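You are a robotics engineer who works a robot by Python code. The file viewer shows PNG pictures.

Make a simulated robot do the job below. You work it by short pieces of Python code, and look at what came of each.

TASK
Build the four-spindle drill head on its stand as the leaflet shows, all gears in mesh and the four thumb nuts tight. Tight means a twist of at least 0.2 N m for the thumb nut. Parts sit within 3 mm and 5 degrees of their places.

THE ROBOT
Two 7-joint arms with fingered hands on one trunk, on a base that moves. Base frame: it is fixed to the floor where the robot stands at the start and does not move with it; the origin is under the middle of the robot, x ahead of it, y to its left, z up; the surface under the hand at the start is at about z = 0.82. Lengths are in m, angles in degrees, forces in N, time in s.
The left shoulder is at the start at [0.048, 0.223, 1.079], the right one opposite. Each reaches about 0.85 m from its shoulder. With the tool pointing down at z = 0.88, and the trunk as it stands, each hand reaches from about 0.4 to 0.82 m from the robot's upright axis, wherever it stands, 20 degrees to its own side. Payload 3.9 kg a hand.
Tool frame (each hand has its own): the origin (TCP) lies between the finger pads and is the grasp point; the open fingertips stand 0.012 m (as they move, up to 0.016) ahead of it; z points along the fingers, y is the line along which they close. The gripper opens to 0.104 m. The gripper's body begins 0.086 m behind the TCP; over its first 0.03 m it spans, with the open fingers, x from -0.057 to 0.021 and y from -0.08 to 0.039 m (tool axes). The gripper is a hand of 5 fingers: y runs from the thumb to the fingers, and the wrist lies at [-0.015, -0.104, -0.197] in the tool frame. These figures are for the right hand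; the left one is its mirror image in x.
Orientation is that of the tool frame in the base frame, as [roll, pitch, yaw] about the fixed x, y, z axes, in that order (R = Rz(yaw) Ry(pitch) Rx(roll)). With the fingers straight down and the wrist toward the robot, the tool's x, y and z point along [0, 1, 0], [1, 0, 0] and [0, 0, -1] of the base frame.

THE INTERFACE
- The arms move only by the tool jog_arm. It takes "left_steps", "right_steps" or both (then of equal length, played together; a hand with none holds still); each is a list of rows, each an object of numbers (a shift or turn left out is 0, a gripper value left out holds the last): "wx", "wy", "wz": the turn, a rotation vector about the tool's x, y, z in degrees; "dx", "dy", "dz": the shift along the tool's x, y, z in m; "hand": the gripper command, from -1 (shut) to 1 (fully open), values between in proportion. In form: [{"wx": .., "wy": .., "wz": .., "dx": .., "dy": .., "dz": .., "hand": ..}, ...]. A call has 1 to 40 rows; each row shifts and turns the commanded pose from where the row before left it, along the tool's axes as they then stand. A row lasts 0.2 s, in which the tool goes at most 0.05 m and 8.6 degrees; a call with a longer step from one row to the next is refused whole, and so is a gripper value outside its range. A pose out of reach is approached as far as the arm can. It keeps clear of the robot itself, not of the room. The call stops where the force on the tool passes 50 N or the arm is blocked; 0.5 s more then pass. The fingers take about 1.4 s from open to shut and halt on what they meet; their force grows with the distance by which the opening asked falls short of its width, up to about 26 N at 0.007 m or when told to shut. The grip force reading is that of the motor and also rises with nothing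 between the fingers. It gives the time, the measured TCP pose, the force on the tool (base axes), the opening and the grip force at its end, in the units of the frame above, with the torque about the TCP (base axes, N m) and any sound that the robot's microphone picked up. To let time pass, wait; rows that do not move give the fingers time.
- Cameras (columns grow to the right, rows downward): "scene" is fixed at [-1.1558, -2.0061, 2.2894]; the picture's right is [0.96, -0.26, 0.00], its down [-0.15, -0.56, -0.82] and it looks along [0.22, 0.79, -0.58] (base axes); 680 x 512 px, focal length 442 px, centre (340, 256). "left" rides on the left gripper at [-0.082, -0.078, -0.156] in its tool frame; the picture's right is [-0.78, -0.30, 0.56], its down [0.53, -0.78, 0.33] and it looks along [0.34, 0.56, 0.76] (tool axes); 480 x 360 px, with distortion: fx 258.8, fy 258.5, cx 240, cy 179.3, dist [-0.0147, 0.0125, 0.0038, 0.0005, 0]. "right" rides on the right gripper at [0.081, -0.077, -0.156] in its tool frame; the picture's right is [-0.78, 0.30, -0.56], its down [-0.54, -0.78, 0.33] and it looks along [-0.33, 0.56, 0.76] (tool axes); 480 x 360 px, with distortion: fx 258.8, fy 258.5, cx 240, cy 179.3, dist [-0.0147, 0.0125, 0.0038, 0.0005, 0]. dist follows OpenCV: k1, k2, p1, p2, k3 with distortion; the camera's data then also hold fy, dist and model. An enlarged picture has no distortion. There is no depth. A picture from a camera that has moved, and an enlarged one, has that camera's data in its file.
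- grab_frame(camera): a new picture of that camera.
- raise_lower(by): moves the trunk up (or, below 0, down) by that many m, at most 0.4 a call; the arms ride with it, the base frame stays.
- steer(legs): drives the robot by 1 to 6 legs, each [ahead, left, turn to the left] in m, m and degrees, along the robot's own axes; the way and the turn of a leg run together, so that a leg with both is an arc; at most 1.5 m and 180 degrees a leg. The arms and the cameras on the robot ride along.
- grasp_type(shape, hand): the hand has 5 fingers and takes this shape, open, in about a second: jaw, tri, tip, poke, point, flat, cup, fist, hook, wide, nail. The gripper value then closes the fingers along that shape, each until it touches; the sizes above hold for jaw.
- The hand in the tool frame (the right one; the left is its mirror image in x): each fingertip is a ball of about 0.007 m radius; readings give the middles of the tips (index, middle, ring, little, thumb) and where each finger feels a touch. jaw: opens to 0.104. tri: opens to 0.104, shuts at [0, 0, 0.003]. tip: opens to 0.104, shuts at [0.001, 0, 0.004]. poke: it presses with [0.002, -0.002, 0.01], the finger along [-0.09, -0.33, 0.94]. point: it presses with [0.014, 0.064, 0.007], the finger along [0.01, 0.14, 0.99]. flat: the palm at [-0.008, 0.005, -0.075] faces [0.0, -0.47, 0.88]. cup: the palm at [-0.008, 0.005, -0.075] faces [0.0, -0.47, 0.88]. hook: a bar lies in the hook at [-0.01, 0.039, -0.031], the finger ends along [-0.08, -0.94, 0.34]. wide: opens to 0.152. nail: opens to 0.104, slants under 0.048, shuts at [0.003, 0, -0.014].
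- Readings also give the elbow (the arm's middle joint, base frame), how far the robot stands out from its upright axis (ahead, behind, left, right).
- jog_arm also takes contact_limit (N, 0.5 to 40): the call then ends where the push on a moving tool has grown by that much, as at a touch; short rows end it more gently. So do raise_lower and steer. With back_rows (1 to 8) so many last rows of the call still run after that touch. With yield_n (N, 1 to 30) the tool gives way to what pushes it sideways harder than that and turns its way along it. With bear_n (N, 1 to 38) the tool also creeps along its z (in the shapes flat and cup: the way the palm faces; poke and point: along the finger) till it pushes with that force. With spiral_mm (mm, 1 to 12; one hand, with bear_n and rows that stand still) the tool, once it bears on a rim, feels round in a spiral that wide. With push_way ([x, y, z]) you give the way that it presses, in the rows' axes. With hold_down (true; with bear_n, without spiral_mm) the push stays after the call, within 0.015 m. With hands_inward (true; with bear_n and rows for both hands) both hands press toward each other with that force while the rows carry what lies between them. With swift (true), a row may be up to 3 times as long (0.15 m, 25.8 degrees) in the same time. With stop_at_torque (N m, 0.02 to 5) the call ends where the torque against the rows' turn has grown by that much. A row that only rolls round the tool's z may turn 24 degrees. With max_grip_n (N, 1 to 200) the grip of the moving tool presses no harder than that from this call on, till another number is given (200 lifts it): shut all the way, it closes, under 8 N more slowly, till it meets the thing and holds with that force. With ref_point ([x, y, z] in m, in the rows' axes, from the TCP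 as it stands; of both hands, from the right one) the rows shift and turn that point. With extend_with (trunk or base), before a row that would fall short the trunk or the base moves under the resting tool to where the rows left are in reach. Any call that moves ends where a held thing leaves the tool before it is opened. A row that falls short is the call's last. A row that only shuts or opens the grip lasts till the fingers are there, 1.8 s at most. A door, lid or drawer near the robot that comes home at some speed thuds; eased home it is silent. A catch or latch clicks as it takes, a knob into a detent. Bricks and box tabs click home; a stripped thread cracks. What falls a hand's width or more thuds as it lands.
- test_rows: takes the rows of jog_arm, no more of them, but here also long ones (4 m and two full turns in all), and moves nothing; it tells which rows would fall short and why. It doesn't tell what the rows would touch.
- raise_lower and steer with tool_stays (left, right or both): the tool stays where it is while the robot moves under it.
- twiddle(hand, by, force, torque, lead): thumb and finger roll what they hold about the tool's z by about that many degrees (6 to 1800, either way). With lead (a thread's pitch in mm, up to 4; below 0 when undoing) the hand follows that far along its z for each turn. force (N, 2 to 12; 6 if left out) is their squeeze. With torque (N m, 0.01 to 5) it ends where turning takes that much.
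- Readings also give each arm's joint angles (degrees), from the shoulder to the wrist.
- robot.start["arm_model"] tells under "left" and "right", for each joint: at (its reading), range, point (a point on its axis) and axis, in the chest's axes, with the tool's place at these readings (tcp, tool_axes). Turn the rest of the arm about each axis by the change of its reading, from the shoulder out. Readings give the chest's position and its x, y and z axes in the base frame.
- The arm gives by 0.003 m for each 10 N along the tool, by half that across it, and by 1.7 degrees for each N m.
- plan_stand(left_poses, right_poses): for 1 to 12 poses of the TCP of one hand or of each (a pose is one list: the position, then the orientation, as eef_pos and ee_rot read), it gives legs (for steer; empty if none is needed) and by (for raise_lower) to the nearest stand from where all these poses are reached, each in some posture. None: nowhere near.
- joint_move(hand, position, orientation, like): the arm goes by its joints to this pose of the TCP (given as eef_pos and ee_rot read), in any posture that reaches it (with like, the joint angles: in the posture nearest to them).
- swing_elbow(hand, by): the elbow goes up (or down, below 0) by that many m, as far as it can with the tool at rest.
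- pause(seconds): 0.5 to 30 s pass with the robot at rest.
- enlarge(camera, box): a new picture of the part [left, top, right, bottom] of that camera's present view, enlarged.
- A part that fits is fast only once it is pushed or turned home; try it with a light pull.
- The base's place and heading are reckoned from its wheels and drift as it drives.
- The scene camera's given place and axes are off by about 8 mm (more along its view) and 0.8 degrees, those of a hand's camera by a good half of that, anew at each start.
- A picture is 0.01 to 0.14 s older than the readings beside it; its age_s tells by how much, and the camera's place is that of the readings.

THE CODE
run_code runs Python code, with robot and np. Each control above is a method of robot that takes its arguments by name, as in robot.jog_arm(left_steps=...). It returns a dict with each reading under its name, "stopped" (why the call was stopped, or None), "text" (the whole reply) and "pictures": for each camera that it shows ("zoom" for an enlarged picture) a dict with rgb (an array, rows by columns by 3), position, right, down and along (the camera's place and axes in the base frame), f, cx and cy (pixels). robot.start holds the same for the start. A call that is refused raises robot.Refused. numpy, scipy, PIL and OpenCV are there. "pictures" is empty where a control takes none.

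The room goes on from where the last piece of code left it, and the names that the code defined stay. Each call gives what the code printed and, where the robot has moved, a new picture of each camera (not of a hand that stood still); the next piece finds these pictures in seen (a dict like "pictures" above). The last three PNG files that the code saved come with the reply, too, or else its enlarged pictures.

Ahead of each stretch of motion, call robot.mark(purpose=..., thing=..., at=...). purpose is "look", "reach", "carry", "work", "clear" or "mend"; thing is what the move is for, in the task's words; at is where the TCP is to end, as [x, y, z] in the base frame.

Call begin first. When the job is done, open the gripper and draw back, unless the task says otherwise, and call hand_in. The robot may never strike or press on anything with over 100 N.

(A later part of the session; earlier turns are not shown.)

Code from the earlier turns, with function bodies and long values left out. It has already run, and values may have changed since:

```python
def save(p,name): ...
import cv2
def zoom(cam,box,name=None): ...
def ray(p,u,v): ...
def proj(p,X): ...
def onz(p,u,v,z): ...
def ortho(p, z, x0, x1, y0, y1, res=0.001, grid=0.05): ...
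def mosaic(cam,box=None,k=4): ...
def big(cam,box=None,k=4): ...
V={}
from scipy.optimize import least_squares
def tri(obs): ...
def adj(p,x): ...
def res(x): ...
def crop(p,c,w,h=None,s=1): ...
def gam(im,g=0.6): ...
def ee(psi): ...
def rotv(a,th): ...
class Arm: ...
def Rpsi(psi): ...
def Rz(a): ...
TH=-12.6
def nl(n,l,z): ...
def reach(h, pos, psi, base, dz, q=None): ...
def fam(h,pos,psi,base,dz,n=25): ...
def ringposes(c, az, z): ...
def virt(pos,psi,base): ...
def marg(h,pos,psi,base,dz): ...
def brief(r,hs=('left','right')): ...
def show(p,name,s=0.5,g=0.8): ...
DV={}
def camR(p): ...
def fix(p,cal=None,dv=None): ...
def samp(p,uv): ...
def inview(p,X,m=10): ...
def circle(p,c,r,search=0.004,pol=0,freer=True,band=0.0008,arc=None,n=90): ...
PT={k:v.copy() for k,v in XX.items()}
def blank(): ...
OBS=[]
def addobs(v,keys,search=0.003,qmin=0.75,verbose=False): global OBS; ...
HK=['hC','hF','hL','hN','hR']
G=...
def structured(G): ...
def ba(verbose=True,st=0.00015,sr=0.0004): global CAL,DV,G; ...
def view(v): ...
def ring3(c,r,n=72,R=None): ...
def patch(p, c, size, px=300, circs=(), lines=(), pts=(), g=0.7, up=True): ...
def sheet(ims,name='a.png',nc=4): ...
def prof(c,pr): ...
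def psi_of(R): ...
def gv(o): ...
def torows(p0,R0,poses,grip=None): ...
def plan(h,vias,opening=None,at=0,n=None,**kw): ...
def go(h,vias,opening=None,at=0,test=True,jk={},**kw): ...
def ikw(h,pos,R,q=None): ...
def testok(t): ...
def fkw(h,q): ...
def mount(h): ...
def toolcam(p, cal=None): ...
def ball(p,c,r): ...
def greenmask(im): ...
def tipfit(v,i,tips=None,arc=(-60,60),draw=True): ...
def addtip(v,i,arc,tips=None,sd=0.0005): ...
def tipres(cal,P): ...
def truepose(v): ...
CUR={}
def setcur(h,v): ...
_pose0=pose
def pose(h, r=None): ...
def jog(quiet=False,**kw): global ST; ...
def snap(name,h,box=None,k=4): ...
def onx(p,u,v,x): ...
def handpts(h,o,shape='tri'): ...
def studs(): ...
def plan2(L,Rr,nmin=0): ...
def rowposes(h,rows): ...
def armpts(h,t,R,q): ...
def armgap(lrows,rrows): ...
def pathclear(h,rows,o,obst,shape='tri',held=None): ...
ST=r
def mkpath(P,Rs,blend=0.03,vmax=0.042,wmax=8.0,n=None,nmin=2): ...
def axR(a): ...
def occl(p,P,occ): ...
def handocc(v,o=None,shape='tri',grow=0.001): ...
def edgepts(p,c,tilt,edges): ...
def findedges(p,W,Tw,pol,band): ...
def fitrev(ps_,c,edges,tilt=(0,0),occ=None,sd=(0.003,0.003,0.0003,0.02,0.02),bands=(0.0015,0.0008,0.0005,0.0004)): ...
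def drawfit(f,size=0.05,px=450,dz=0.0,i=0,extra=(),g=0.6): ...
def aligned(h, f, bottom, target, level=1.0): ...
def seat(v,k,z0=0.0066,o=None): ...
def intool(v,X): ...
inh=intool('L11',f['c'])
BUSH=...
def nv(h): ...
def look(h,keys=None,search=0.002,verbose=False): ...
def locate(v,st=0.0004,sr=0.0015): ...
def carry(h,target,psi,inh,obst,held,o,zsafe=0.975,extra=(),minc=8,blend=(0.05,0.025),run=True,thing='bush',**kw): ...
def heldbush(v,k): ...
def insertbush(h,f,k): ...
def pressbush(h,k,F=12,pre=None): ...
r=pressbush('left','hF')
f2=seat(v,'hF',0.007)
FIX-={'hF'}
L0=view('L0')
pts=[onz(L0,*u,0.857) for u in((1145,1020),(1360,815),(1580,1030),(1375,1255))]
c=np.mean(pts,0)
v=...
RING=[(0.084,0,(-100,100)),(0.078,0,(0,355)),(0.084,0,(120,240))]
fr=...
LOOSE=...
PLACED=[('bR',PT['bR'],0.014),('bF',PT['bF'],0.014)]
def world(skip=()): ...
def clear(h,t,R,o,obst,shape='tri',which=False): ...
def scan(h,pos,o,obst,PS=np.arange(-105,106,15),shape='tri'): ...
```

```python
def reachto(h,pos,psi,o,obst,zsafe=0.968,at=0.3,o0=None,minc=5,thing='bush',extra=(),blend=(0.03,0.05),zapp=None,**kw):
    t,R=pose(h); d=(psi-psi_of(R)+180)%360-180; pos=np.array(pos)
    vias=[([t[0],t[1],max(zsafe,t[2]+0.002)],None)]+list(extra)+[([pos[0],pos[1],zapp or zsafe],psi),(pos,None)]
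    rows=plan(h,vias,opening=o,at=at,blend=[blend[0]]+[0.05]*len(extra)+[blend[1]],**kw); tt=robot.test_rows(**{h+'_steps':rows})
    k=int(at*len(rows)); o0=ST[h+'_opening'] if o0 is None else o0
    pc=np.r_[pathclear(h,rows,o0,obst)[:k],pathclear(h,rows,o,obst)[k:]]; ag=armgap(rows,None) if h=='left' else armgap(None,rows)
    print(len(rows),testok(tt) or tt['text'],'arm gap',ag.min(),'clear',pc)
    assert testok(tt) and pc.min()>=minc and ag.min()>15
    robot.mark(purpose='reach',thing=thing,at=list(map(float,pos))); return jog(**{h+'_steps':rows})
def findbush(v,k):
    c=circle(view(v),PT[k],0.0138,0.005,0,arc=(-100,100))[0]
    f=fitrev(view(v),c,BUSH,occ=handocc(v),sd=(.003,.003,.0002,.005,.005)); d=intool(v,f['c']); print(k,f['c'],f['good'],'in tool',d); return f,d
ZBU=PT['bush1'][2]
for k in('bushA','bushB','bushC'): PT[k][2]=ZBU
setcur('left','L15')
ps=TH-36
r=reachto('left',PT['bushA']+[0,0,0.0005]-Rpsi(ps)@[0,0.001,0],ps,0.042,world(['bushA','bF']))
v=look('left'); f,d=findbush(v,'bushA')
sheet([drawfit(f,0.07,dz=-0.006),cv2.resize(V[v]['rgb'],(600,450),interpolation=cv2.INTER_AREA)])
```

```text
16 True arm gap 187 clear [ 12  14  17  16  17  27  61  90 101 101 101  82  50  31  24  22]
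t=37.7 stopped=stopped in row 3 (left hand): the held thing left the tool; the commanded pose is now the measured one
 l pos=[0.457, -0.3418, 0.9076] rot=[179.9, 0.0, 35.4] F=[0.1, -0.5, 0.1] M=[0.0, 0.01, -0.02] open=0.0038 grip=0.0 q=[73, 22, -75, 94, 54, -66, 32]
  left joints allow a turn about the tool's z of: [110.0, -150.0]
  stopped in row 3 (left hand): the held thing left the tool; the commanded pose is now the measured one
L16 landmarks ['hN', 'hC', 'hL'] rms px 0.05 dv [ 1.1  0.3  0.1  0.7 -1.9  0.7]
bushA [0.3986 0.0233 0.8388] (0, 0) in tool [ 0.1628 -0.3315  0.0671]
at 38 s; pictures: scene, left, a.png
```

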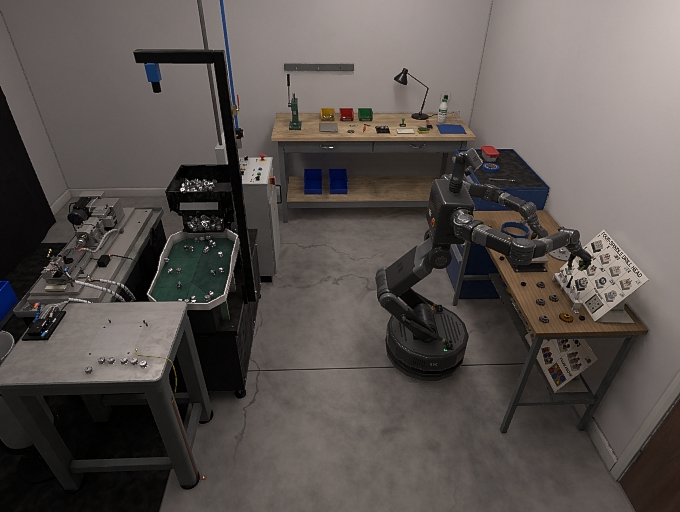

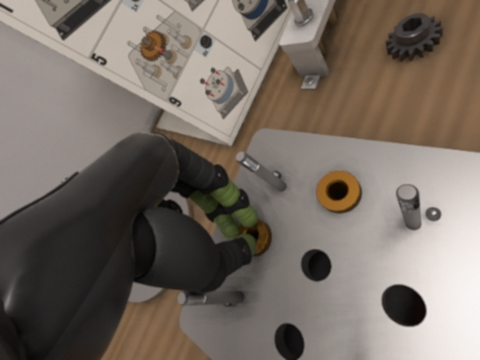

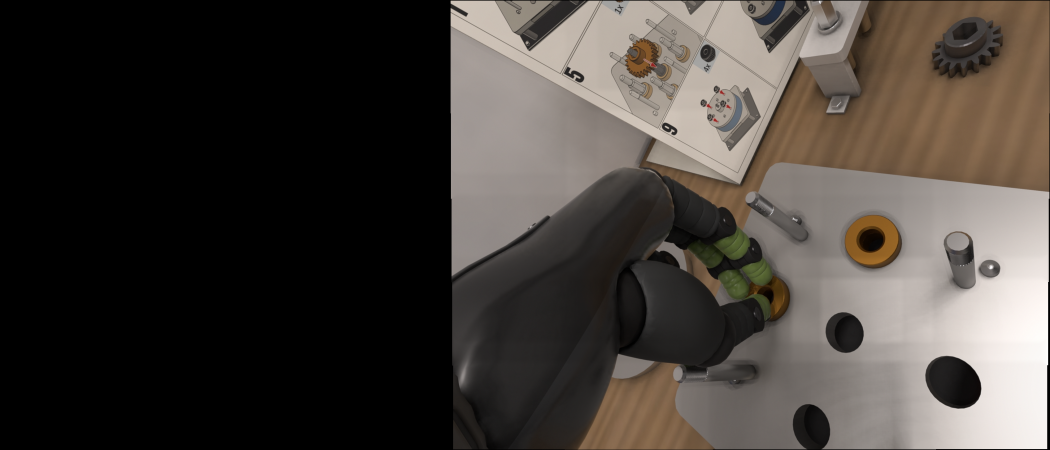

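```python
seat(v,'hF',0.007)
r=reachto('left',PT['bushA']+[0,0,0.0005]-Rpsi(ps)@[0,0.001,0],ps,0.042,world(['bushA','bF']),at=0.2)
v=look('left'); f,d=findbush(v,'bushA')
sheet([drawfit(f,0.07,dz=-0.006),cv2.resize(V[v]['rgb'],(600,450),interpolation=cv2.INTER_AREA)])
```

```text
L16 hF top - hole [-0.03  0.01  6.91] [ 0.2 -0.1] (40, 54)
16 True arm gap 187 clear [ 13  14  17  19  17  29  64  91 101 101 100  82  50  31  24  22]
t=42.1 stopped=None
 l pos=[0.3937, 0.0198, 0.8412] rot=[-179.9, 0.4, 41.3] F=[-0.5, 0.1, 0.5] M=[-0.02, -0.01, -0.02] open=0.0408 grip=0.0 q=[49, 86, -71, 125, 65, -35, 13]
  left joints allow a turn about the tool's z of: [200.0, -140.0]
L17 landmarks ['cFL', 'cNL', 'cL'] rms px 0.15 dv [-0.2 -0.2  0.1 -0.9 -0.5 -1. ]
bushA [0.3984 0.0226 0.8388] (88, 146) in tool [0.0043 0.0009 0.0009]
at 42 s; pictures: scene, left, a.png
```

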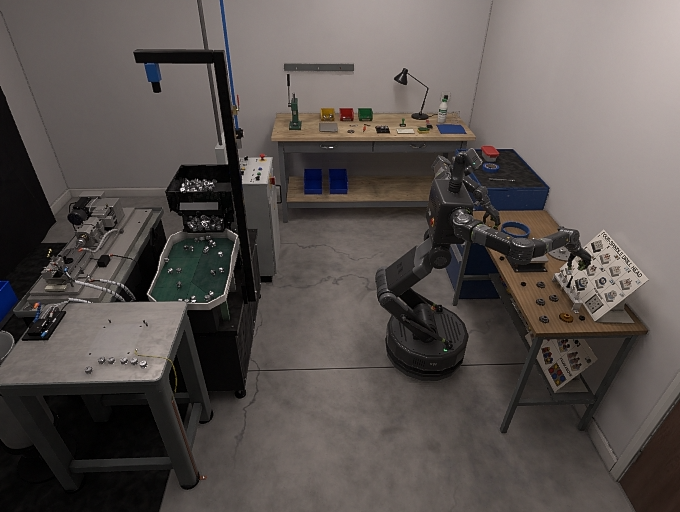

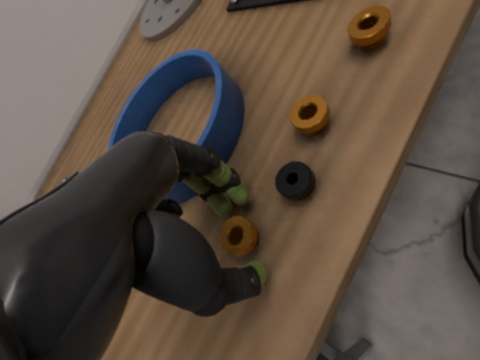

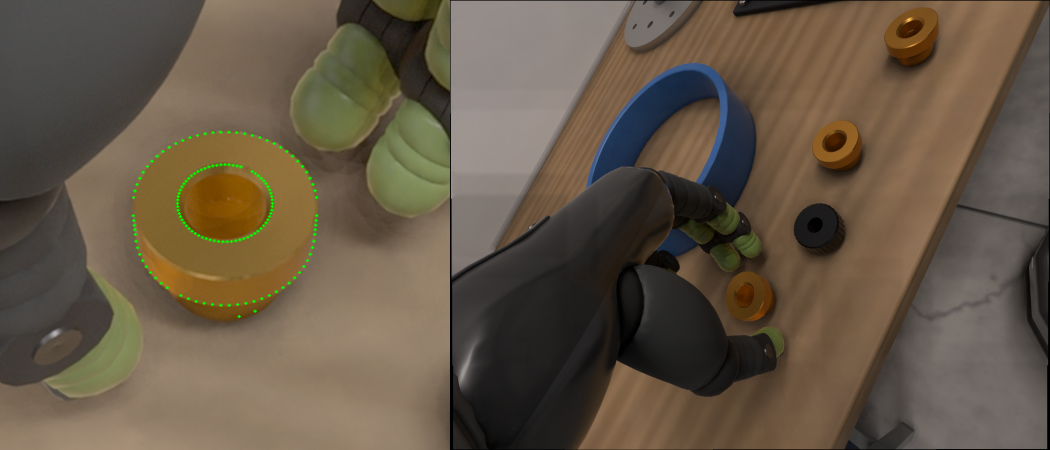

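```python
for k in('bushB','bushC'):
    f_,_=findbush(v,k); PT[k]=f_['c']
PT['nut3'][2]=PT['nut0'][2]; c,rr,q=circle(view(v),PT['nut3'],0.0135,0.006,1,arc=(-100,100)); print('nut3',c,rr,q); PT['nut3']=c; PT['bushA']=f['c']
def gripbush(h,k,d,F=10):
    global inh
    e=d-[0,0.0012,0.0]; n=1 if np.linalg.norm(e)<0.002 else 2
    rows=[dict(dx=float(e[0]/n),dy=float(e[1]/n),dz=float(e[2]/n)) for i in range(n)]; rows[-1]['hand']=gv(0.035)
    r=jog(**{h+'_steps':rows+[dict(hand=-1)]},max_grip_n=F)
    v=look(h); t,R=truepose(v); c=t+R@[0,0.001,0]; c[2]=PT[k][2]
    f=fitrev(view(v),c,BUSH,occ=handocc(v),sd=(.003,.003,.0002,.01,.01)); inh=intool(v,f['c']); print(f['good'],'in hand',inh,np.degrees(f['tilt']))
    assert r[h+'_gripper_force']>5 and 0.017<r[h+'_opening']<0.027 and abs(inh[2])<0.0016
    LOOSE.pop(k); return f
f=gripbush('left','bushA',d)
r=carry('left',PT['hL']+[0,0,0.018+0.005],TH+50,inh,world(),(0.014,0.019),0.022)
v=look('left',FIX-{'hL'}); f=heldbush(v,'hL')
sheet([drawfit(f,dz=-0.01,extra=[(PT['hL'],0.01)]*2),cv2.resize(V[v]['rgb'],(600,450),interpolation=cv2.INTER_AREA)])
```

```text
bushB [ 0.3676 -0.0763  0.8389] (82, 151) in tool [-0.084   0.0549  0.0014]
bushC [ 0.3393 -0.1485  0.8388] (88, 136) in tool [-0.1529  0.0906  0.0019]
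nut3 [ 0.368  -0.0254  0.8342] 0.013470947774293378 0.8888888888888888
t=43.9 stopped=None
 l pos=[0.3991, 0.0228, 0.8391] rot=[-179.8, 0.4, 41.3] F=[0.0, -0.6, 0.0] M=[-0.02, 0.03, 0.01] open=0.0223 grip=10.4 q=[49, 86, -71, 124, 67, -34, 11]
  left_touch: [[-0.0068, 0.0124, 0.0036], [0.0059, 0.0135, 0.0047], None, None, [-0.0004, -0.0136, 0.003]]
  left joints allow a turn about the tool's z of: [190.0, -140.0]
L18 landmarks ['cFL', 'cNL', 'cL'] rms px 0.08 dv [-0.  -0.   0.1 -0.5 -0.6  0.2]
(68, 129) in hand [-0.0006  0.0012 -0.0007] [ 0.0059 -0.2653]
16 True arm gap 106 clear [ 25  28  37  65  89 102 101 101 102  89  62  35  25  15  12   7]
Traceback (most recent call last):
  File "code48", line 15, in <module>
    r=carry('left',PT['hL']+[0,0,0.018+0.005],TH+50,inh,world(),(0.014,0.019),0.022)
  File "code41", line 25, in carry
    assert testok(tt) and pc.min()>=minc and ag.min()>15
           ^^^^^^^^^^^^^^^^^^^^^^^^^^^^^^^^^^^^^^^^^^^^^
AssertionError
at 44 s; pictures: scene, left, 745_zoom.png, 746_zoom.png, 747_zoom.png
```

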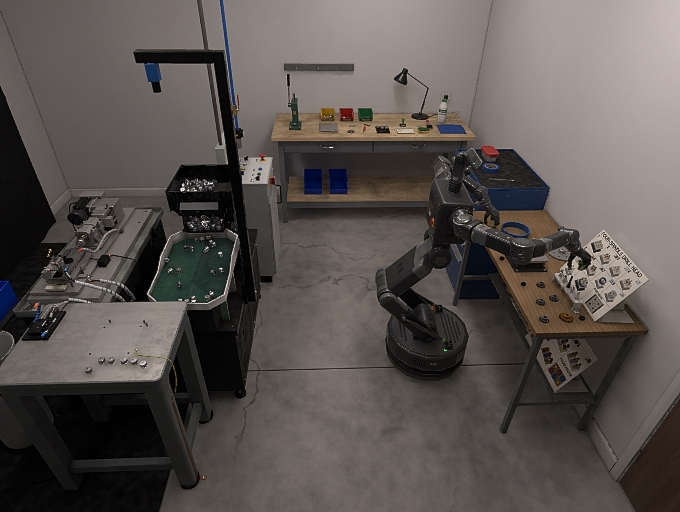

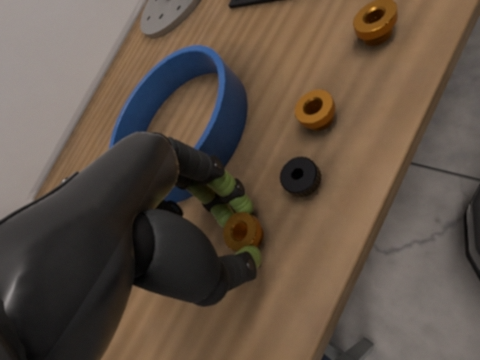

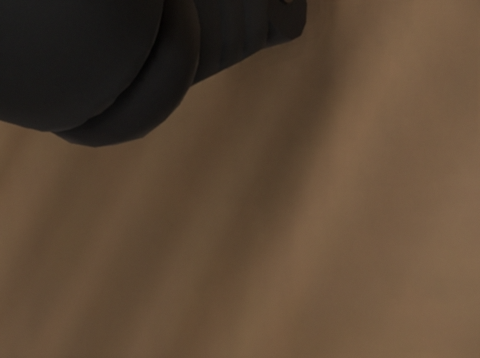

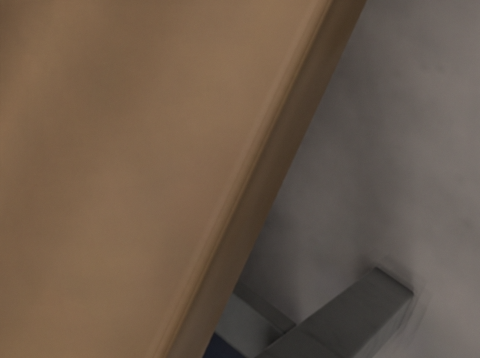

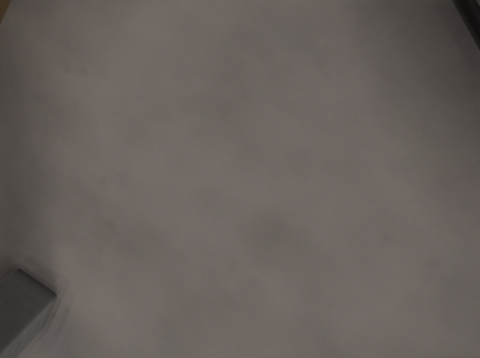

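```python
blank()
r=carry('left',PT['hL']+[0,0,0.018+0.005],TH+50,inh,world(),(0.014,0.019),0.022,minc=4)
v=look('left',FIX-{'hL'}); f=heldbush(v,'hL')
sheet([drawfit(f,dz=-0.01,extra=[(PT['hL'],0.01)]*2),cv2.resize(V[v]['rgb'],(600,450),interpolation=cv2.INTER_AREA)])
```

```text
16 True arm gap 106 clear [ 25  28  37  65  89 102 101 101 102  89  62  35  25  15  12   7]
t=48.3 stopped=None
 l pos=[0.4188, -0.2835, 0.9056] rot=[179.7, 0.1, 127.5] F=[0.0, -0.4, -0.2] M=[0.01, 0.01, -0.04] open=0.0216 grip=9.8 q=[96, 6, -104, 94, 69, -104, 140]
  left_touch: [[-0.0071, 0.0128, 0.004], [0.0062, 0.0122, 0.0038], None, None, [0.0002, -0.0131, 0.0036]]
  left joints allow a turn about the tool's z of: [110.0, -50.0]
L19 landmarks ['hN', 'cNL', 'cNR', 'hC', 'cL', 'cC', 'cR', 'cN'] rms px 0.08 dv [ 0.8  0.3 -1.2  0.   0.2 -0.7]
L19 tilt [0.2 0.2] (94, 126) in hand [-0.0008  0.0007 -0.0008] was [-0.0006  0.0012 -0.0007]
bottom - hole [ 0.0009 -0.0013  0.0038]
at 48 s; pictures: scene, left, a.png
```

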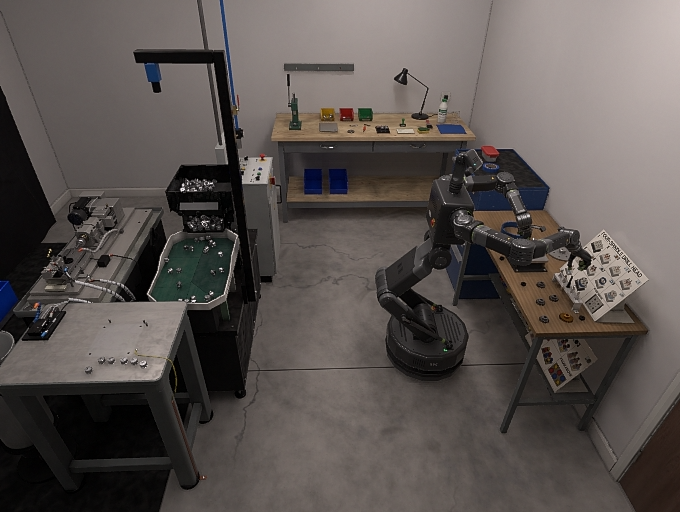

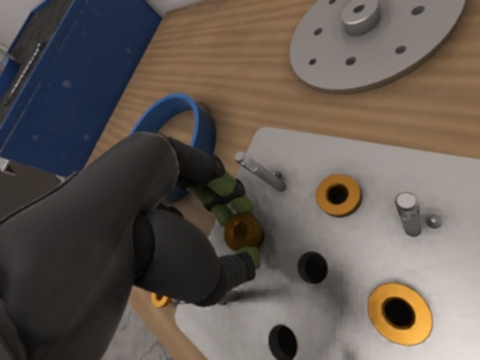

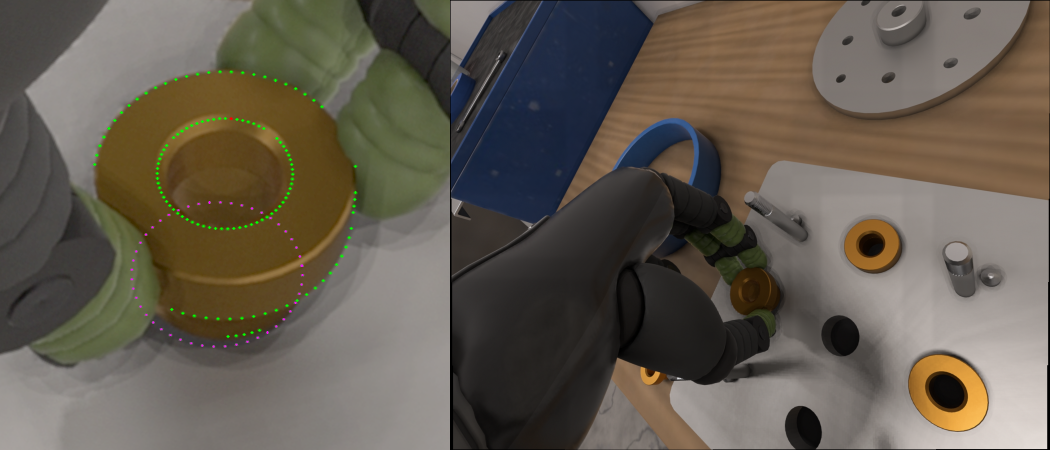

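```python
blank()
r=insertbush('left',f,'hL')
assert r['stopped'] is None
robot.mark(purpose='clear',thing='bush',at=list(map(float,PT['hL']+[0,0,0.023])))
r=jog(left_steps=[dict(hand=gv(0.036)),dict(dz=-0.004),dict(dz=-0.006)])
FIX-={'hL'}
v=look('left'); f2=seat(v,'hL',0.008); seat(v,'hR',0.008); seat(v,'hF',0.007)
sheet([drawfit(f2,0.07,dz=-0.005)])
```

```text
t=49.5 stopped=None
 l pos=[0.4188, -0.2831, 0.8979] rot=[-180.0, -0.4, 127.4] F=[0.8, -0.7, -0.7] M=[0.01, 0.0, 0.04] open=0.0209 grip=9.9 q=[96, 6, -105, 94, 68, -104, 140]
  left_touch: [[-0.0062, 0.0126, 0.0046], [0.0052, 0.0125, 0.0028], None, None, [-0.0001, -0.013, 0.0025]]
  left joints allow a turn about the tool's z of: [110.0, -50.0]
t=51.5 stopped=None
 l pos=[0.4163, -0.2816, 0.9078] rot=[-180.0, -0.3, 127.6] F=[-0.3, 0.6, 0.3] M=[0.01, -0.02, 0.02] open=0.0344 grip=0.0 q=[96, 6, -104, 94, 69, -105, 139]
  left joints allow a turn about the tool's z of: [110.0, -50.0]
L20 landmarks ['hN', 'cNL', 'cNR', 'hC', 'cR', 'cC', 'cL', 'cN'] rms px 0.11 dv [-0.  -0.2  1.4  0.5 -0.5  1.5]
L20 hL top - hole [-0.09  0.06  7.77] [-1.3  1.1] (85, 133)
code35:17: RuntimeWarning: invalid value encountered in arccos
  cc=c+R@[0,0,z]; d=R.T@(cc-p['position']); a0=np.arctan2(d[1],d[0]); da=np.arccos(-r_/np.hypot(d[0],d[1]))
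Traceback (most recent call last):
  File "code50", line 8, in <module>
    v=look('left'); f2=seat(v,'hL',0.008); seat(v,'hR',0.008); seat(v,'hF',0.007)
                                           ~~~~^^^^^^^^^^^^^^
  File "code37", line 7, in seat
    f=fitrev(view(v),PT[k]+[0,0,z0],BUSHIN,occ=handocc(v,o),sd=(.0002,.0002,.004,.02,.02),bands=(0.003,0.0015,0.0008,0.0005,0.0004)); print(v,k,'top - hole',np.round(1000*(f['c']-PT[k]),2),np.round(np.degrees(f['tilt']),1),f['good']); return f
  File "code35", line 49, in fitrev
    so=least_squares(full,x,x_scale=[1e-3]*3+[0.05]*2); x=so.x
ValueError: Residuals are not finite in the initial point.
at 51 s; pictures: scene, left, a.png
```

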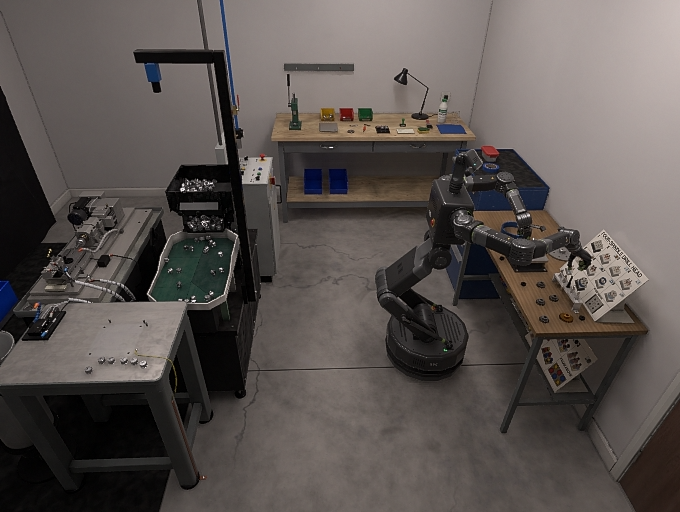

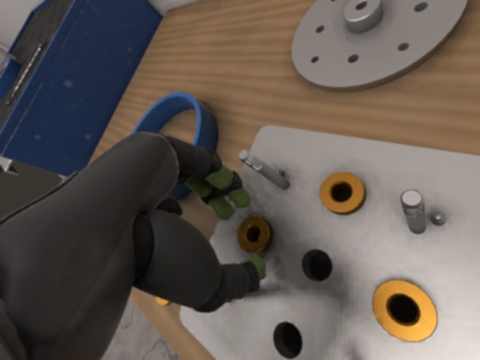

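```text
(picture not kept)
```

```python
blank()
def edgepts(p,c,tilt,edges):
    R=axR(tilt); P=[];T=[];pol=[]
    for e in edges:
        if e[0]=='side':
            _,r_,z0,z1=e[:4]
            for z in np.linspace(z0,z1,max(4,int(abs(z1-z0)/0.001))):
                cc=c+R@[0,0,z]; d=R.T@(cc-p['position']); a0=np.arctan2(d[1],d[0])
                if np.hypot(d[0],d[1])<1.5*r_: continue
                da=np.arccos(-r_/np.hypot(d[0],d[1]))
                for sg in(-1,1):
                    a=a0+sg*da; P.append([r_*np.cos(a),r_*np.sin(a),z]); T.append([0,0,-sg]); pol.append(e[4] if len(e)>4 else 0)
        else:
            r_,z,arc=e[:3]; d=R.T@(c+R@[0,0,z]-p['position']); a0=np.arctan2(d[1],d[0])
            for a in a0+np.radians(np.linspace(arc[0],arc[1],max(6,int((arc[1]-arc[0])/5)))):
                P.append([r_*np.cos(a),r_*np.sin(a),z]); T.append([-np.sin(a),np.cos(a),0]); pol.append(e[3] if len(e)>3 else 0)
    return np.array(P),np.array(T),np.array(pol)
def pressbush(h,k,F=12):
    t,R=pose(h); tg=PT[k]+[0,0,0.0085+0.0135]-R@[0,0.0005,0]
    rows=torows(t,R,[(tg,R)]); rows[0]['hand']=gv(0.006)
    robot.mark(purpose='work',thing='bush',at=list(map(float,PT[k]+[0,0,0.0195])))
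    jog(quiet=True,**{h+'_steps':rows+[dict(hand=gv(0.006))]})
    return jog(**{h+'_steps':[dict()]*3},bear_n=F)
r=pressbush('left','hL')
v=look('left'); f2=seat(v,'hL',0.007); seat(v,'hF',0.007); print(truepose(v)[0]-PT['hL'])
sheet([drawfit(f2,0.07,dz=-0.005)])
```

```text
t=53.6 stopped=None
 l pos=[0.419, -0.2839, 0.9022] rot=[179.7, -0.1, 127.5] F=[-0.9, 0.1, 12.1] M=[0.04, -0.02, 0.01] open=0.0062 grip=1.7 q=[96, 6, -104, 93, 68, -104, 139]
  left_mean force: [-0.73, -0.29, 8.24]
  left_touch: [[-0.0064, 0.008, 0.0096], [0.0126, 0.0044, 0.0097], None, None, [0.004, -0.0123, 0.0104]]
  right_mean force: [0.01, -0.05, -0.02]
  left joints allow a turn about the tool's z of: [110.0, -50.0]
L21 landmarks ['hN', 'cNL', 'cNR', 'hC', 'cR', 'cC', 'cL', 'cN'] rms px 0.11 dv [ 0.2 -0.6 -0.4  0.4  0.2 -0.5]
L21 hL top - hole [ 0.14 -0.03  7.85] [0.2 0. ] (31, 45)
L21 hF top - hole [-0.4  -0.03  8.  ] [ 0.6 -0.2] (106, 146)
[ 0.0006 -0.0017  0.0184]
at 54 s; pictures: scene, left, a.png
```

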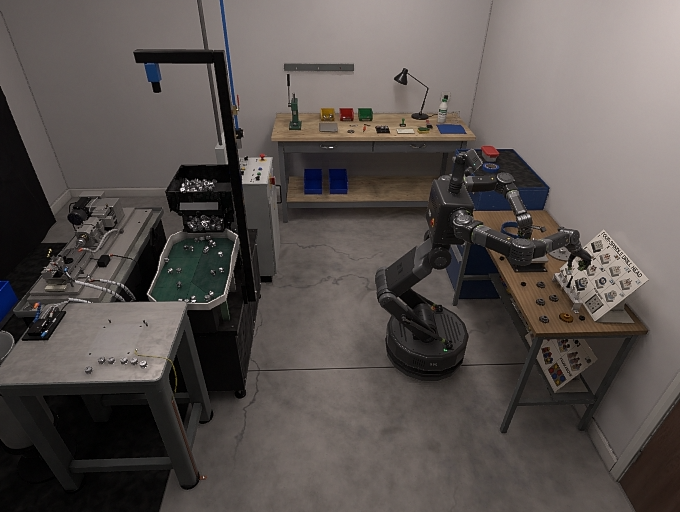

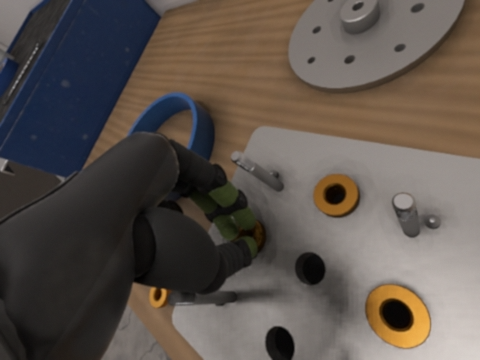

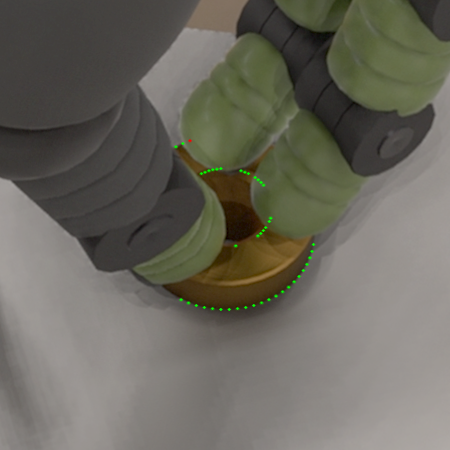

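```python
ba(1,st=0.0005,sr=0.0012)
def multi(vs,c,edges,**kw): return fitrev([view(v) for v in vs],c,edges,occ=[handocc(v) if V[v]['cam']!='scene' else None for v in vs],**kw)
TOP=[(0.014,-0.0004,(-85,85)),(0.0072,0,(0,355))]
ims=[]
for k,vs in(('hF',['L16','L19','L20','L21']),('hR',['R9','L13','L14','L16','L19','L20']),('hL',['L20'])):
    f=multi(vs,PT[k]+[0,0,0.0078],TOP,sd=(.001,.001,.002,.01,.01)); print(k,np.round(1000*(f['c']-PT[k]),2),np.degrees(f['tilt']),f['good'],f['sd'])
    i={'hF':1,'hR':1,'hL':0}[k]; ims.append(drawfit(f,0.04,500,-0.003,i,extra=[(f['c']-[0,0,0.007],0.014),(f['c']-[0,0,0.008],0.014)]))
sheet(ims)
```

```text
cost 68.6 n 233
right [ 0.28 -1.4  -0.2  -1.97  0.32 -6.08] sd [0.26 0.25 0.38 0.8  0.68 0.76]
left [-0.48 -2.83  5.79  2.08  6.82  4.67] sd [0.21 0.2  0.36 0.62 0.58 0.77]
ep [ 0.76 -4.62 -2.82] stand [ 0.4083 -0.3307  0.8835] -12.68 sd [0.21 0.19 0.37 0.86] cover [ 0.6694 -0.3232  0.8295] -6.66 dims [50.01 62.24 17.62 58.  ]
L0:0.07 L1:0.10 L10:0.10 L11:0.07 L13:0.13 L14:0.06 L15:0.03 L16:0.04 L17:0.13 L18:0.07 L19:0.08 L2:0.08 L20:0.08 L21:0.09 L3:0.08 L4:0.08 L7:0.08 R0:0.07 R1:0.07 R2:0.08 R3:0.08 R4:0.10 R5:0.07 R6:0.08 R7:0.05 R8:0.07 R9:0.06 S0:0.09
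hF [-0.71 -0.29  8.97] [ 0.1197 -0.0339] (237, 340) [0.0001 0.0001 0.0003 0.0066 0.0066]
hR [ 0.16 -0.39  7.99] [ 0.2233 -0.8649] (329, 614) [0.     0.     0.0001 0.0064 0.0062]
hL [-0.59  0.94  6.52] [-0.3215 -0.2017] (63, 102) [0.0001 0.0005 0.0007 0.0086 0.0091]
at 54 s; pictures: a.png
```

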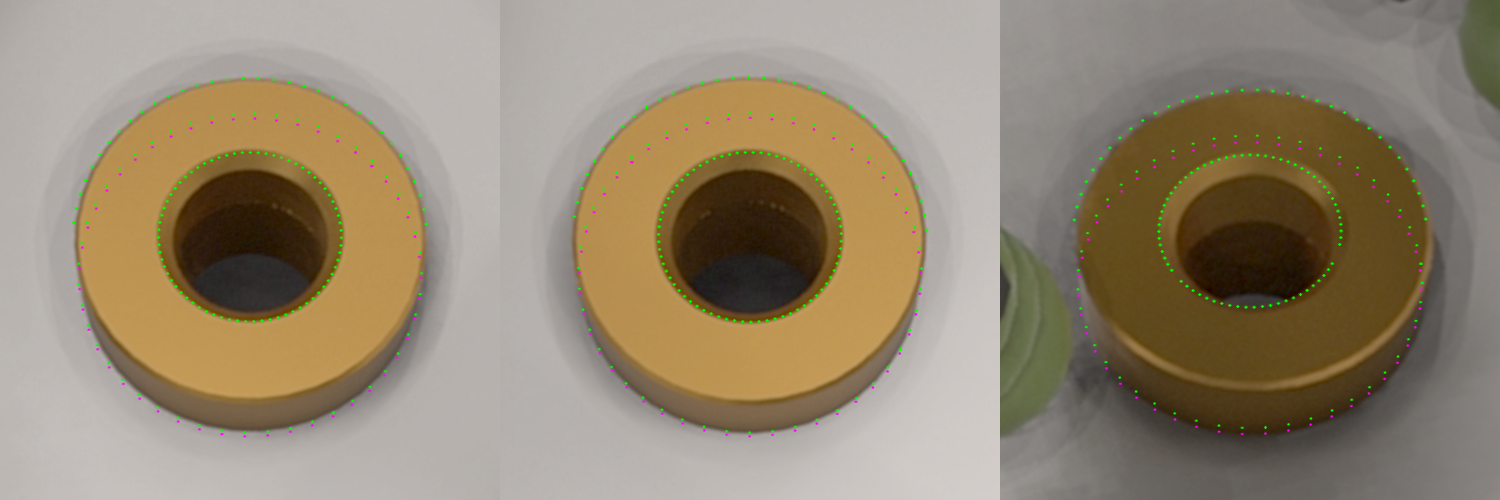

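```python
blank()
BUSH=[(0.014,-0.0006,(-85,85)),(0.014,-0.0073,(100,260)),(0.0074,0,(0,355)),(0.0097,-0.018,(145,215)),('side',0.014,-0.001,-0.006)]
BUSHIN=[e for e in BUSH if e[1]!=-0.018]
def seat(v,k,z0=0.008,o=None):
    f=fitrev(view(v),PT[k]+[0,0,z0],BUSHIN,occ=handocc(v,o),sd=(.0004,.0004,.002,.02,.02),bands=(0.002,0.001,0.0006,0.0004)); print(v,k,'top - hole',np.round(1000*(f['c']-PT[k]),2),np.round(np.degrees(f['tilt']),1),f['good']); return f
PLACED=[('b'+k[1],PT[k]+[0,0,0.008],0.014) for k in('hR','hF','hL')]
setcur('left','L21'); ps=TH-40
r=reachto('left',PT['bushB']+[0,0,0.0003]-Rpsi(ps)@[0,0.001,0],ps,0.040,world(['bushB','bL']),at=0.0,o0=0.02,minc=4)
v=look('left'); f,d=findbush(v,'bushB')
sheet([drawfit(f,0.07,dz=-0.006)])
```

```text
18 True arm gap 108 clear [ 10  16  15  15  18  29  47  68  86  94 102 110 105  88  57  27  13  11]
t=58.3 stopped=None
 l pos=[0.3648, -0.0747, 0.8341] rot=[179.8, 0.4, 37.6] F=[-0.4, 0.0, -0.9] M=[-0.03, -0.03, -0.01] open=0.0387 grip=0.0 q=[93, 71, -120, 131, 42, -37, 45]
  left joints allow a turn about the tool's z of: [10.0, -120.0]
L22 landmarks ['cFL', 'cNL', 'cR', 'cL', 'cN'] rms px 0.20 dv [-0.4  0.2 -0.3  0.3  1.2  0.3]
bushB [ 0.3676 -0.0765  0.839 ] (118, 149) in tool [ 0.      0.0023 -0.0049]
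at 58 s; pictures: scene, left, a.png
```

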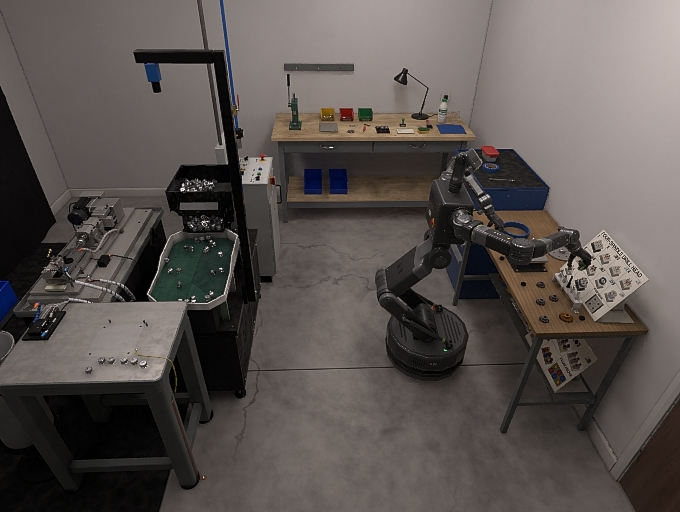

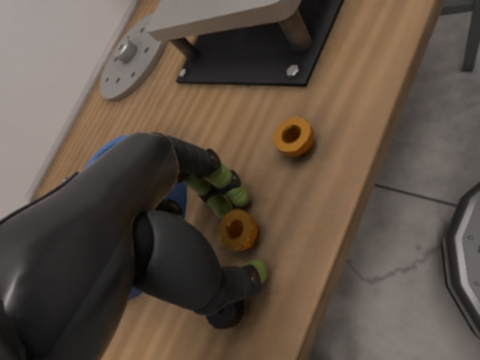

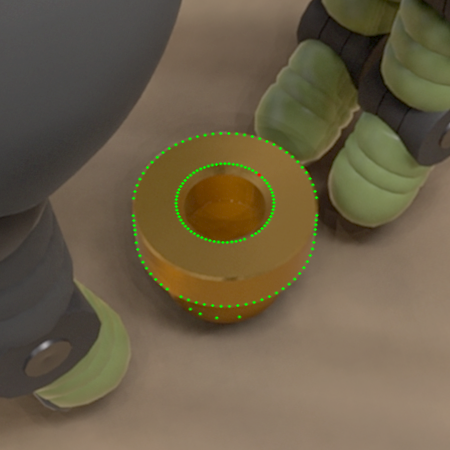

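```python
blank()
def pose(h,r=None):
    t,R=CUR[h][0] if (r is None and h in CUR) else _pose0(h,r)
    F=np.array((r or ST)[h+'_force'])
    if np.linalg.norm(F)>2.5: t=t-R@((R.T@F)*[0.00015,0.00015,0.0003])
    return t,R
f=gripbush('left','bushB',d)
r=carry('left',PT['hN']+[0,0,0.018+0.005],TH-42.5,inh,world(),(0.014,0.019),0.022,minc=4)
v=look('left',FIX-{'hN'}); f=heldbush(v,'hN')
sheet([drawfit(f,dz=-0.01,extra=[(PT['hN'],0.01)]*2),cv2.resize(V[v]['rgb'],(600,450),interpolation=cv2.INTER_AREA)])
```

```text
t=60.1 stopped=None
 l pos=[0.3644, -0.0759, 0.8389] rot=[179.8, 0.4, 37.6] F=[0.4, 0.9, -0.1] M=[0.01, -0.02, 0.0] open=0.0209 grip=6.8 q=[94, 71, -120, 132, 44, -38, 44]
  left_touch: [[-0.0067, 0.0119, 0.004], [0.006, 0.0131, 0.0039], None, None, [0.0001, -0.0128, 0.0025]]
  left joints allow a turn about the tool's z of: [10.0, -120.0]
L23 landmarks ['cFL', 'cNL', 'cR', 'cL', 'cN'] rms px 0.14 dv [ 0.   0.5 -0.3  0.9  0.4  2.1]
(92, 119) in hand [0.001  0.0014 0.0004] [-0.1469  0.2059]
13 True arm gap 212 clear [16 20 33 64 96 97 64 33 15 12  8  5  5]
t=63.7 stopped=None
 l pos=[0.3588, -0.3198, 0.9057] rot=[-179.8, -0.2, 34.8] F=[0.5, -0.3, -0.5] M=[0.02, -0.04, -0.01] open=0.0210 grip=9.3 q=[100, 24, -109, 116, 54, -53, 68]
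  left_touch: [[-0.0073, 0.012, 0.0037], [0.0055, 0.0131, 0.0041], None, None, [0.0, -0.0131, 0.0029]]
  left joints allow a turn about the tool's z of: [30.0, -130.0]
L24 no landmarks
L24 tilt [ 0.3 -0.2] (103, 123) in hand [0.001  0.0014 0.0002] was [0.001  0.0014 0.0004]
bottom - hole [-0.0002 -0.0006  0.0038]
at 64 s; pictures: scene, left, a.png
```

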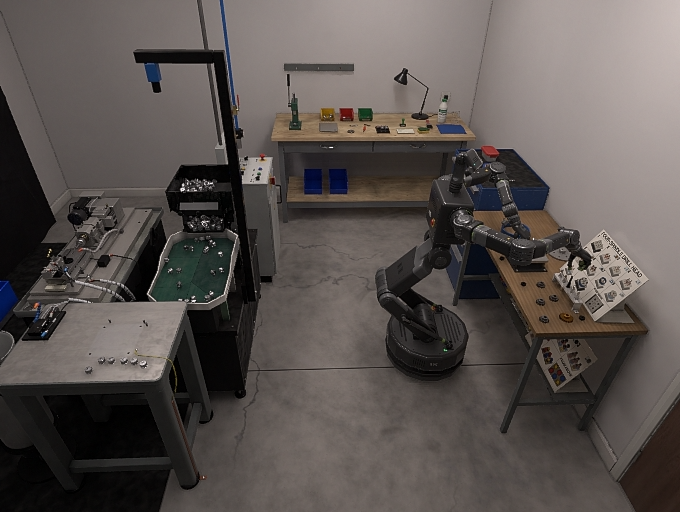

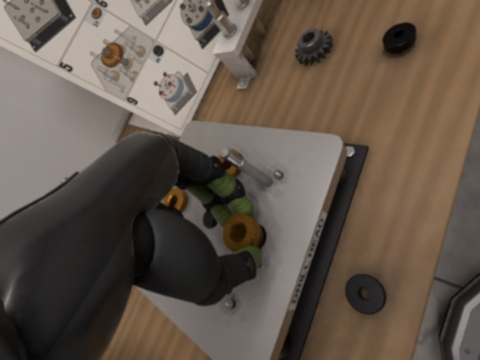

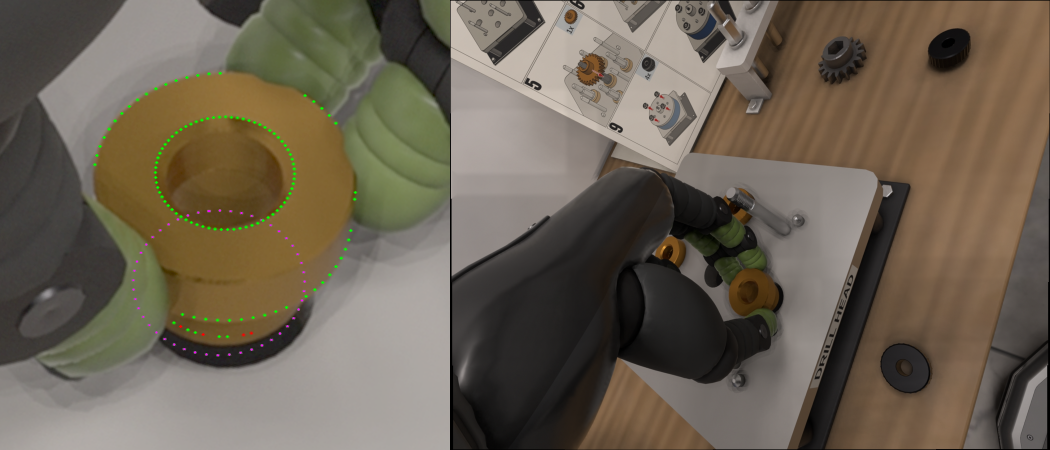

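```python
blank()
def plateedges(a=0.09,b=0.09):
    P=[];T=[]; Rs_=Rz(np.degrees(G['stand'][3]))
    for s_ in np.linspace(-0.072,0.072,37):
        P+=[[a,s_,0],[-s_,b,0],[-a,-s_,0],[s_,-b,0]]; T+=[[0,1,0],[-1,0,0],[0,-1,0],[1,0,0]]
    return PT['hC']+np.array(P)@Rs_.T,np.array(T,float)@Rs_.T
for v_ in('R0','L2','L4','R4','R7','L14','L19'):
    p=view(v_); W,T=plateedges(); px=np.linalg.norm(PT['hC']-p['position'])/p['f']
    e,nr,w=findedges(p,W,T,np.zeros(len(W)),0.002/px)
    if 'open' in V[v_]: w*=~occl(p,W,handocc(v_,grow=0.008))
    X=np.array([onz(p,*u,PT['hC'][2]) for u in e]); off=((X-W)*np.cross(T,[0,0,1.])).sum(1)
    out=[]
    for i,nm in enumerate('FLNR'):
        m=(w[i::4]>0.5); far=(W[i]-p['position'])@np.cross(T[i],[0,0,1.])>0
        if m.sum()>5: o_=off[i::4][m]; out.append('%s%s %.2f±%.2f(%d)'%(nm,'f' if far else 'n',1000*np.median(o_),1000*np.median(np.abs(o_-np.median(o_))),m.sum()))
    print(v_,out)
```

```text
R0 ['Ff 2.12±0.01(37)']
L2 ['Ff 2.06±0.02(6)', 'Lf 0.66±1.41(21)']
L4 []
R4 ['Ff 2.08±0.05(36)', 'Lf 2.02±0.01(34)']
R7 ['Ff 2.07±0.01(20)', 'Nf 2.02±0.01(9)', 'Rf 1.23±0.84(6)']
L14 ['Rf 2.12±0.01(19)']
L19 ['Ff 2.12±0.01(19)', 'Lf 2.08±0.03(7)']
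at 64 s; pictures: a.png
```

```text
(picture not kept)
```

```python
def edgeoffs(v_,a=0.092,band=0.0015):
    p=view(v_); W,T=plateedges(a,a); px=np.linalg.norm(PT['hC']-p['position'])/p['f']
    e,nr,w=findedges(p,W,T,np.zeros(len(W)),band/px)
    if 'open' in V[v_]: w*=~occl(p,W,handocc(v_,grow=0.008))
    X=np.array([onz(p,*u,PT['hC'][2]) for u in e]); off=((X-W)*np.cross(T,[0,0,1.])).sum(1); out=[]
    for i,nm in enumerate('FLNR'):
        m=(w[i::4]>0.5); far=(W[i]-p['position'])@np.cross(T[i],[0,0,1.])>0
        if m.sum()>5: o_=off[i::4][m]; out.append('%s%s %.2f±%.2f(%d)'%(nm,'f' if far else 'n',1000*np.median(o_),1000*np.median(np.abs(o_-np.median(o_))),m.sum()))
    print(v_,out)
for v_ in('R0','L2','L4','R4','R5','R7','L14','L19','L24'): edgeoffs(v_)
EO={}
def locate(v,st=0.0005,sr=0.0012,plate=True):
    ob=[o for o in OBS if o[0]==v]; lite={k:V[v][k] for k in V[v] if k not in('rgb','flt')}
    X=np.array([PT[o[1]] for o in ob]).reshape(-1,3); U=np.array([o[2] for o in ob]).reshape(-1,2); S=np.array([o[3] for o in ob])[:,None]
    x=np.zeros(6); DV[v]=x; W,T=plateedges(0.09207,0.09207); ne=0
    for band in(0.002,0.001,0.0006):
        p=view(v); px=np.linalg.norm(PT['hC']-p['position'])/p['f']; vis=(W-p['position'])@p['along']>0.03
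        Wv,Tv=W[vis],T[vis]
        if plate and len(Wv):
            e,nr,w=findedges(p,Wv,Tv,np.zeros(len(Wv)),max(band/px,2)); w*=~occl(p,Wv,handocc(v,grow=0.008)); far=((Wv-p['position'])*np.cross(Tv,[0,0,1.])).sum(1)>0; w*=np.where(far,1,0.5)
        else: e=nr=np.zeros((0,2)); w=np.zeros(0); Wv=np.zeros((0,3))
        k=max(0.6,band/px/4)
        def res(x):
            q=fix(lite,dv=x); r=((proj(q,Wv)-e)*nr).sum(1)*w if len(Wv) else np.zeros(0)
            return np.r_[((proj(q,X)-U)/S).ravel() if len(X) else [],np.sign(r)*np.sqrt(k*k*np.log1p((r/k)**2))/1.5,x[:3]/st,x[3:]/sr]
        x=least_squares(res,x,x_scale=0.001,loss='soft_l1',f_scale=2).x; DV[v]=x
    if len(Wv): r=((proj(view(v),Wv)-e)*nr).sum(1); ne='%d/%d'%(((np.abs(r)<1)&(w>0.2)).sum(),(w>0.2).sum())
    print(v,'landmarks',[o[1] for o in ob],'rms px %.2f'%(np.sqrt(((proj(view(v),X)-U)**2).mean()) if len(X) else 0),'plate edges',ne,'dv',np.round(x*1000,1))
FIX|={'nut0','nut1','nut2','nut3'}
addobs('L24',['nut0','nut1'],0.003,verbose=True); locate('L24'); setcur('left','L24'); f=heldbush('L24','hN')
sheet([drawfit(f,dz=-0.01,extra=[(PT['hN'],0.01015)]*2)])
```

```text
R0 ['Ff 0.12±0.01(37)', 'Lf 0.23±0.02(37)', 'Nn 0.17±0.01(37)', 'Rf 0.34±0.01(37)']
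L2 ['Ff 0.05±0.01(37)', 'Lf 0.07±0.05(22)', 'Nf 0.04±0.00(9)', 'Rn 0.21±0.02(37)']
L4 ['Ff 0.13±0.01(37)', 'Lf 0.14±0.02(20)', 'Nf 0.11±0.02(20)', 'Rn 0.31±0.01(37)']
R4 ['Ff 0.09±0.05(36)', 'Lf 0.02±0.01(37)', 'Nn 0.12±0.02(37)', 'Rn 0.14±0.02(32)']
R5 ['Ff 0.03±0.10(15)', 'Nn 0.01±0.01(17)', 'Rn 0.06±0.03(37)']
R7 ['Ff 0.07±0.00(35)', 'Nf 0.02±0.00(8)', 'Rf 0.07±0.84(6)']
L14 ['Rf 0.12±0.01(35)']
L19 ['Ff 0.09±0.02(34)', 'Lf 0.08±0.04(6)']
L24 ['Rf 1.21±0.06(37)']
L24 nut0(-1.5,-0.7 r13.44 q1.0) nut1(-1.6,-0.1 r13.53 q1.0)
L24 landmarks ['nut0', 'nut1'] rms px 0.16 plate edges 77/77 dv [ 1.8  1.   0.3 -1.2  1.3  0.4]
L24 tilt [ 0.3 -0.1] (104, 125) in hand [0.0011 0.0014 0.0002] was [0.001  0.0014 0.0004]
bottom - hole [0.0014 0.0002 0.004 ]
at 64 s; pictures: a.png
```

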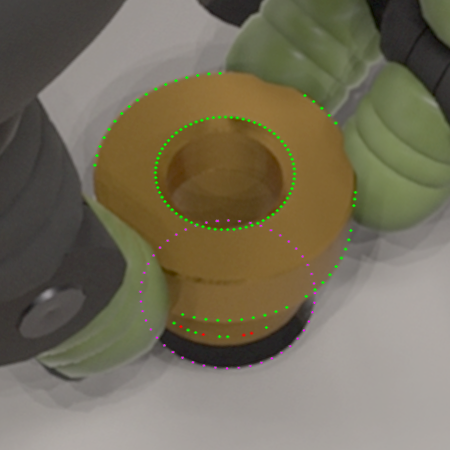

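```python
blank()
r=insertbush('left',f,'hN')
assert r['stopped'] is None
robot.mark(purpose='clear',thing='bush',at=list(map(float,PT['hN']+[0,0,0.023])))
r=jog(left_steps=[dict(hand=gv(0.035))])
FIX-={'hN'}; PLACED.append(('bN',PT['hN']+[0,0,0.008],0.014))
v=look('left'); f2=seat(v,'hN'); sheet([drawfit(f2,0.07,dz=-0.005)])
assert (f2['c']-PT['hN'])[2]<0.0105
ps=TH-85
r=reachto('left',PT['bushC']+[0,0,0.0003]-Rpsi(ps)@[0,0.001,0],ps,0.040,world(['bushC','bN']),at=0.3,minc=2)
v=look('left'); f,d=findbush(v,'bushC')
sheet([drawfit(f2,0.07,dz=-0.005),drawfit(f,0.07,dz=-0.006)])
```

```text
t=64.9 stopped=None
 l pos=[0.3569, -0.3189, 0.8975] rot=[179.9, 0.2, 34.8] F=[2.1, -1.0, 0.6] M=[-0.01, -0.02, -0.01] open=0.0209 grip=9.7 q=[99, 24, -109, 116, 52, -53, 68]
  left_touch: [[-0.0073, 0.0127, 0.0042], [0.0059, 0.0141, 0.004], None, None, [-0.0001, -0.0122, 0.0036]]
  left joints allow a turn about the tool's z of: [30.0, -120.0]
t=66.5 stopped=None
 l pos=[0.3569, -0.3188, 0.8974] rot=[179.9, 0.2, 34.7] F=[0.0, -0.1, 0.5] M=[0.0, 0.03, 0.0] open=0.0351 grip=0.0 q=[99, 24, -109, 116, 52, -53, 68]
  left_mean force: [0.55, -0.32, 0.08]
  right_mean force: [0.15, 0.08, -0.04]
  left joints allow a turn about the tool's z of: [30.0, -120.0]
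L25 landmarks ['nut1', 'nut0'] rms px 0.05 plate edges 76/76 dv [ 0.   0.4  0.3 -0.3  0.5  0.4]
L25 hN top - hole [-0.06  0.29  7.83] [0.1 0.4] (139, 144)
13 True arm gap 216 clear [ 4  5  7 21 16 17 32 55 61 41 30 27 27]
t=69.5 stopped=None
 l pos=[0.3392, -0.1461, 0.8397] rot=[179.9, 0.0, -7.4] F=[0.1, -0.5, -0.3] M=[-0.03, -0.02, -0.01] open=0.0395 grip=0.0 q=[93, 56, -115, 120, 94, -34, -27]
  left joints allow a turn about the tool's z of: [180.0, -150.0]
L26 landmarks ['nut0'] rms px 0.16 plate edges 82/86 dv [ 1.1  0.5  0.1 -0.5 -0.8  0.7]
bushC [ 0.3384 -0.1474  0.839 ] (110, 155) in tool [-0.0006  0.0019  0.0003]
at 70 s; pictures: scene, left, a.png
```

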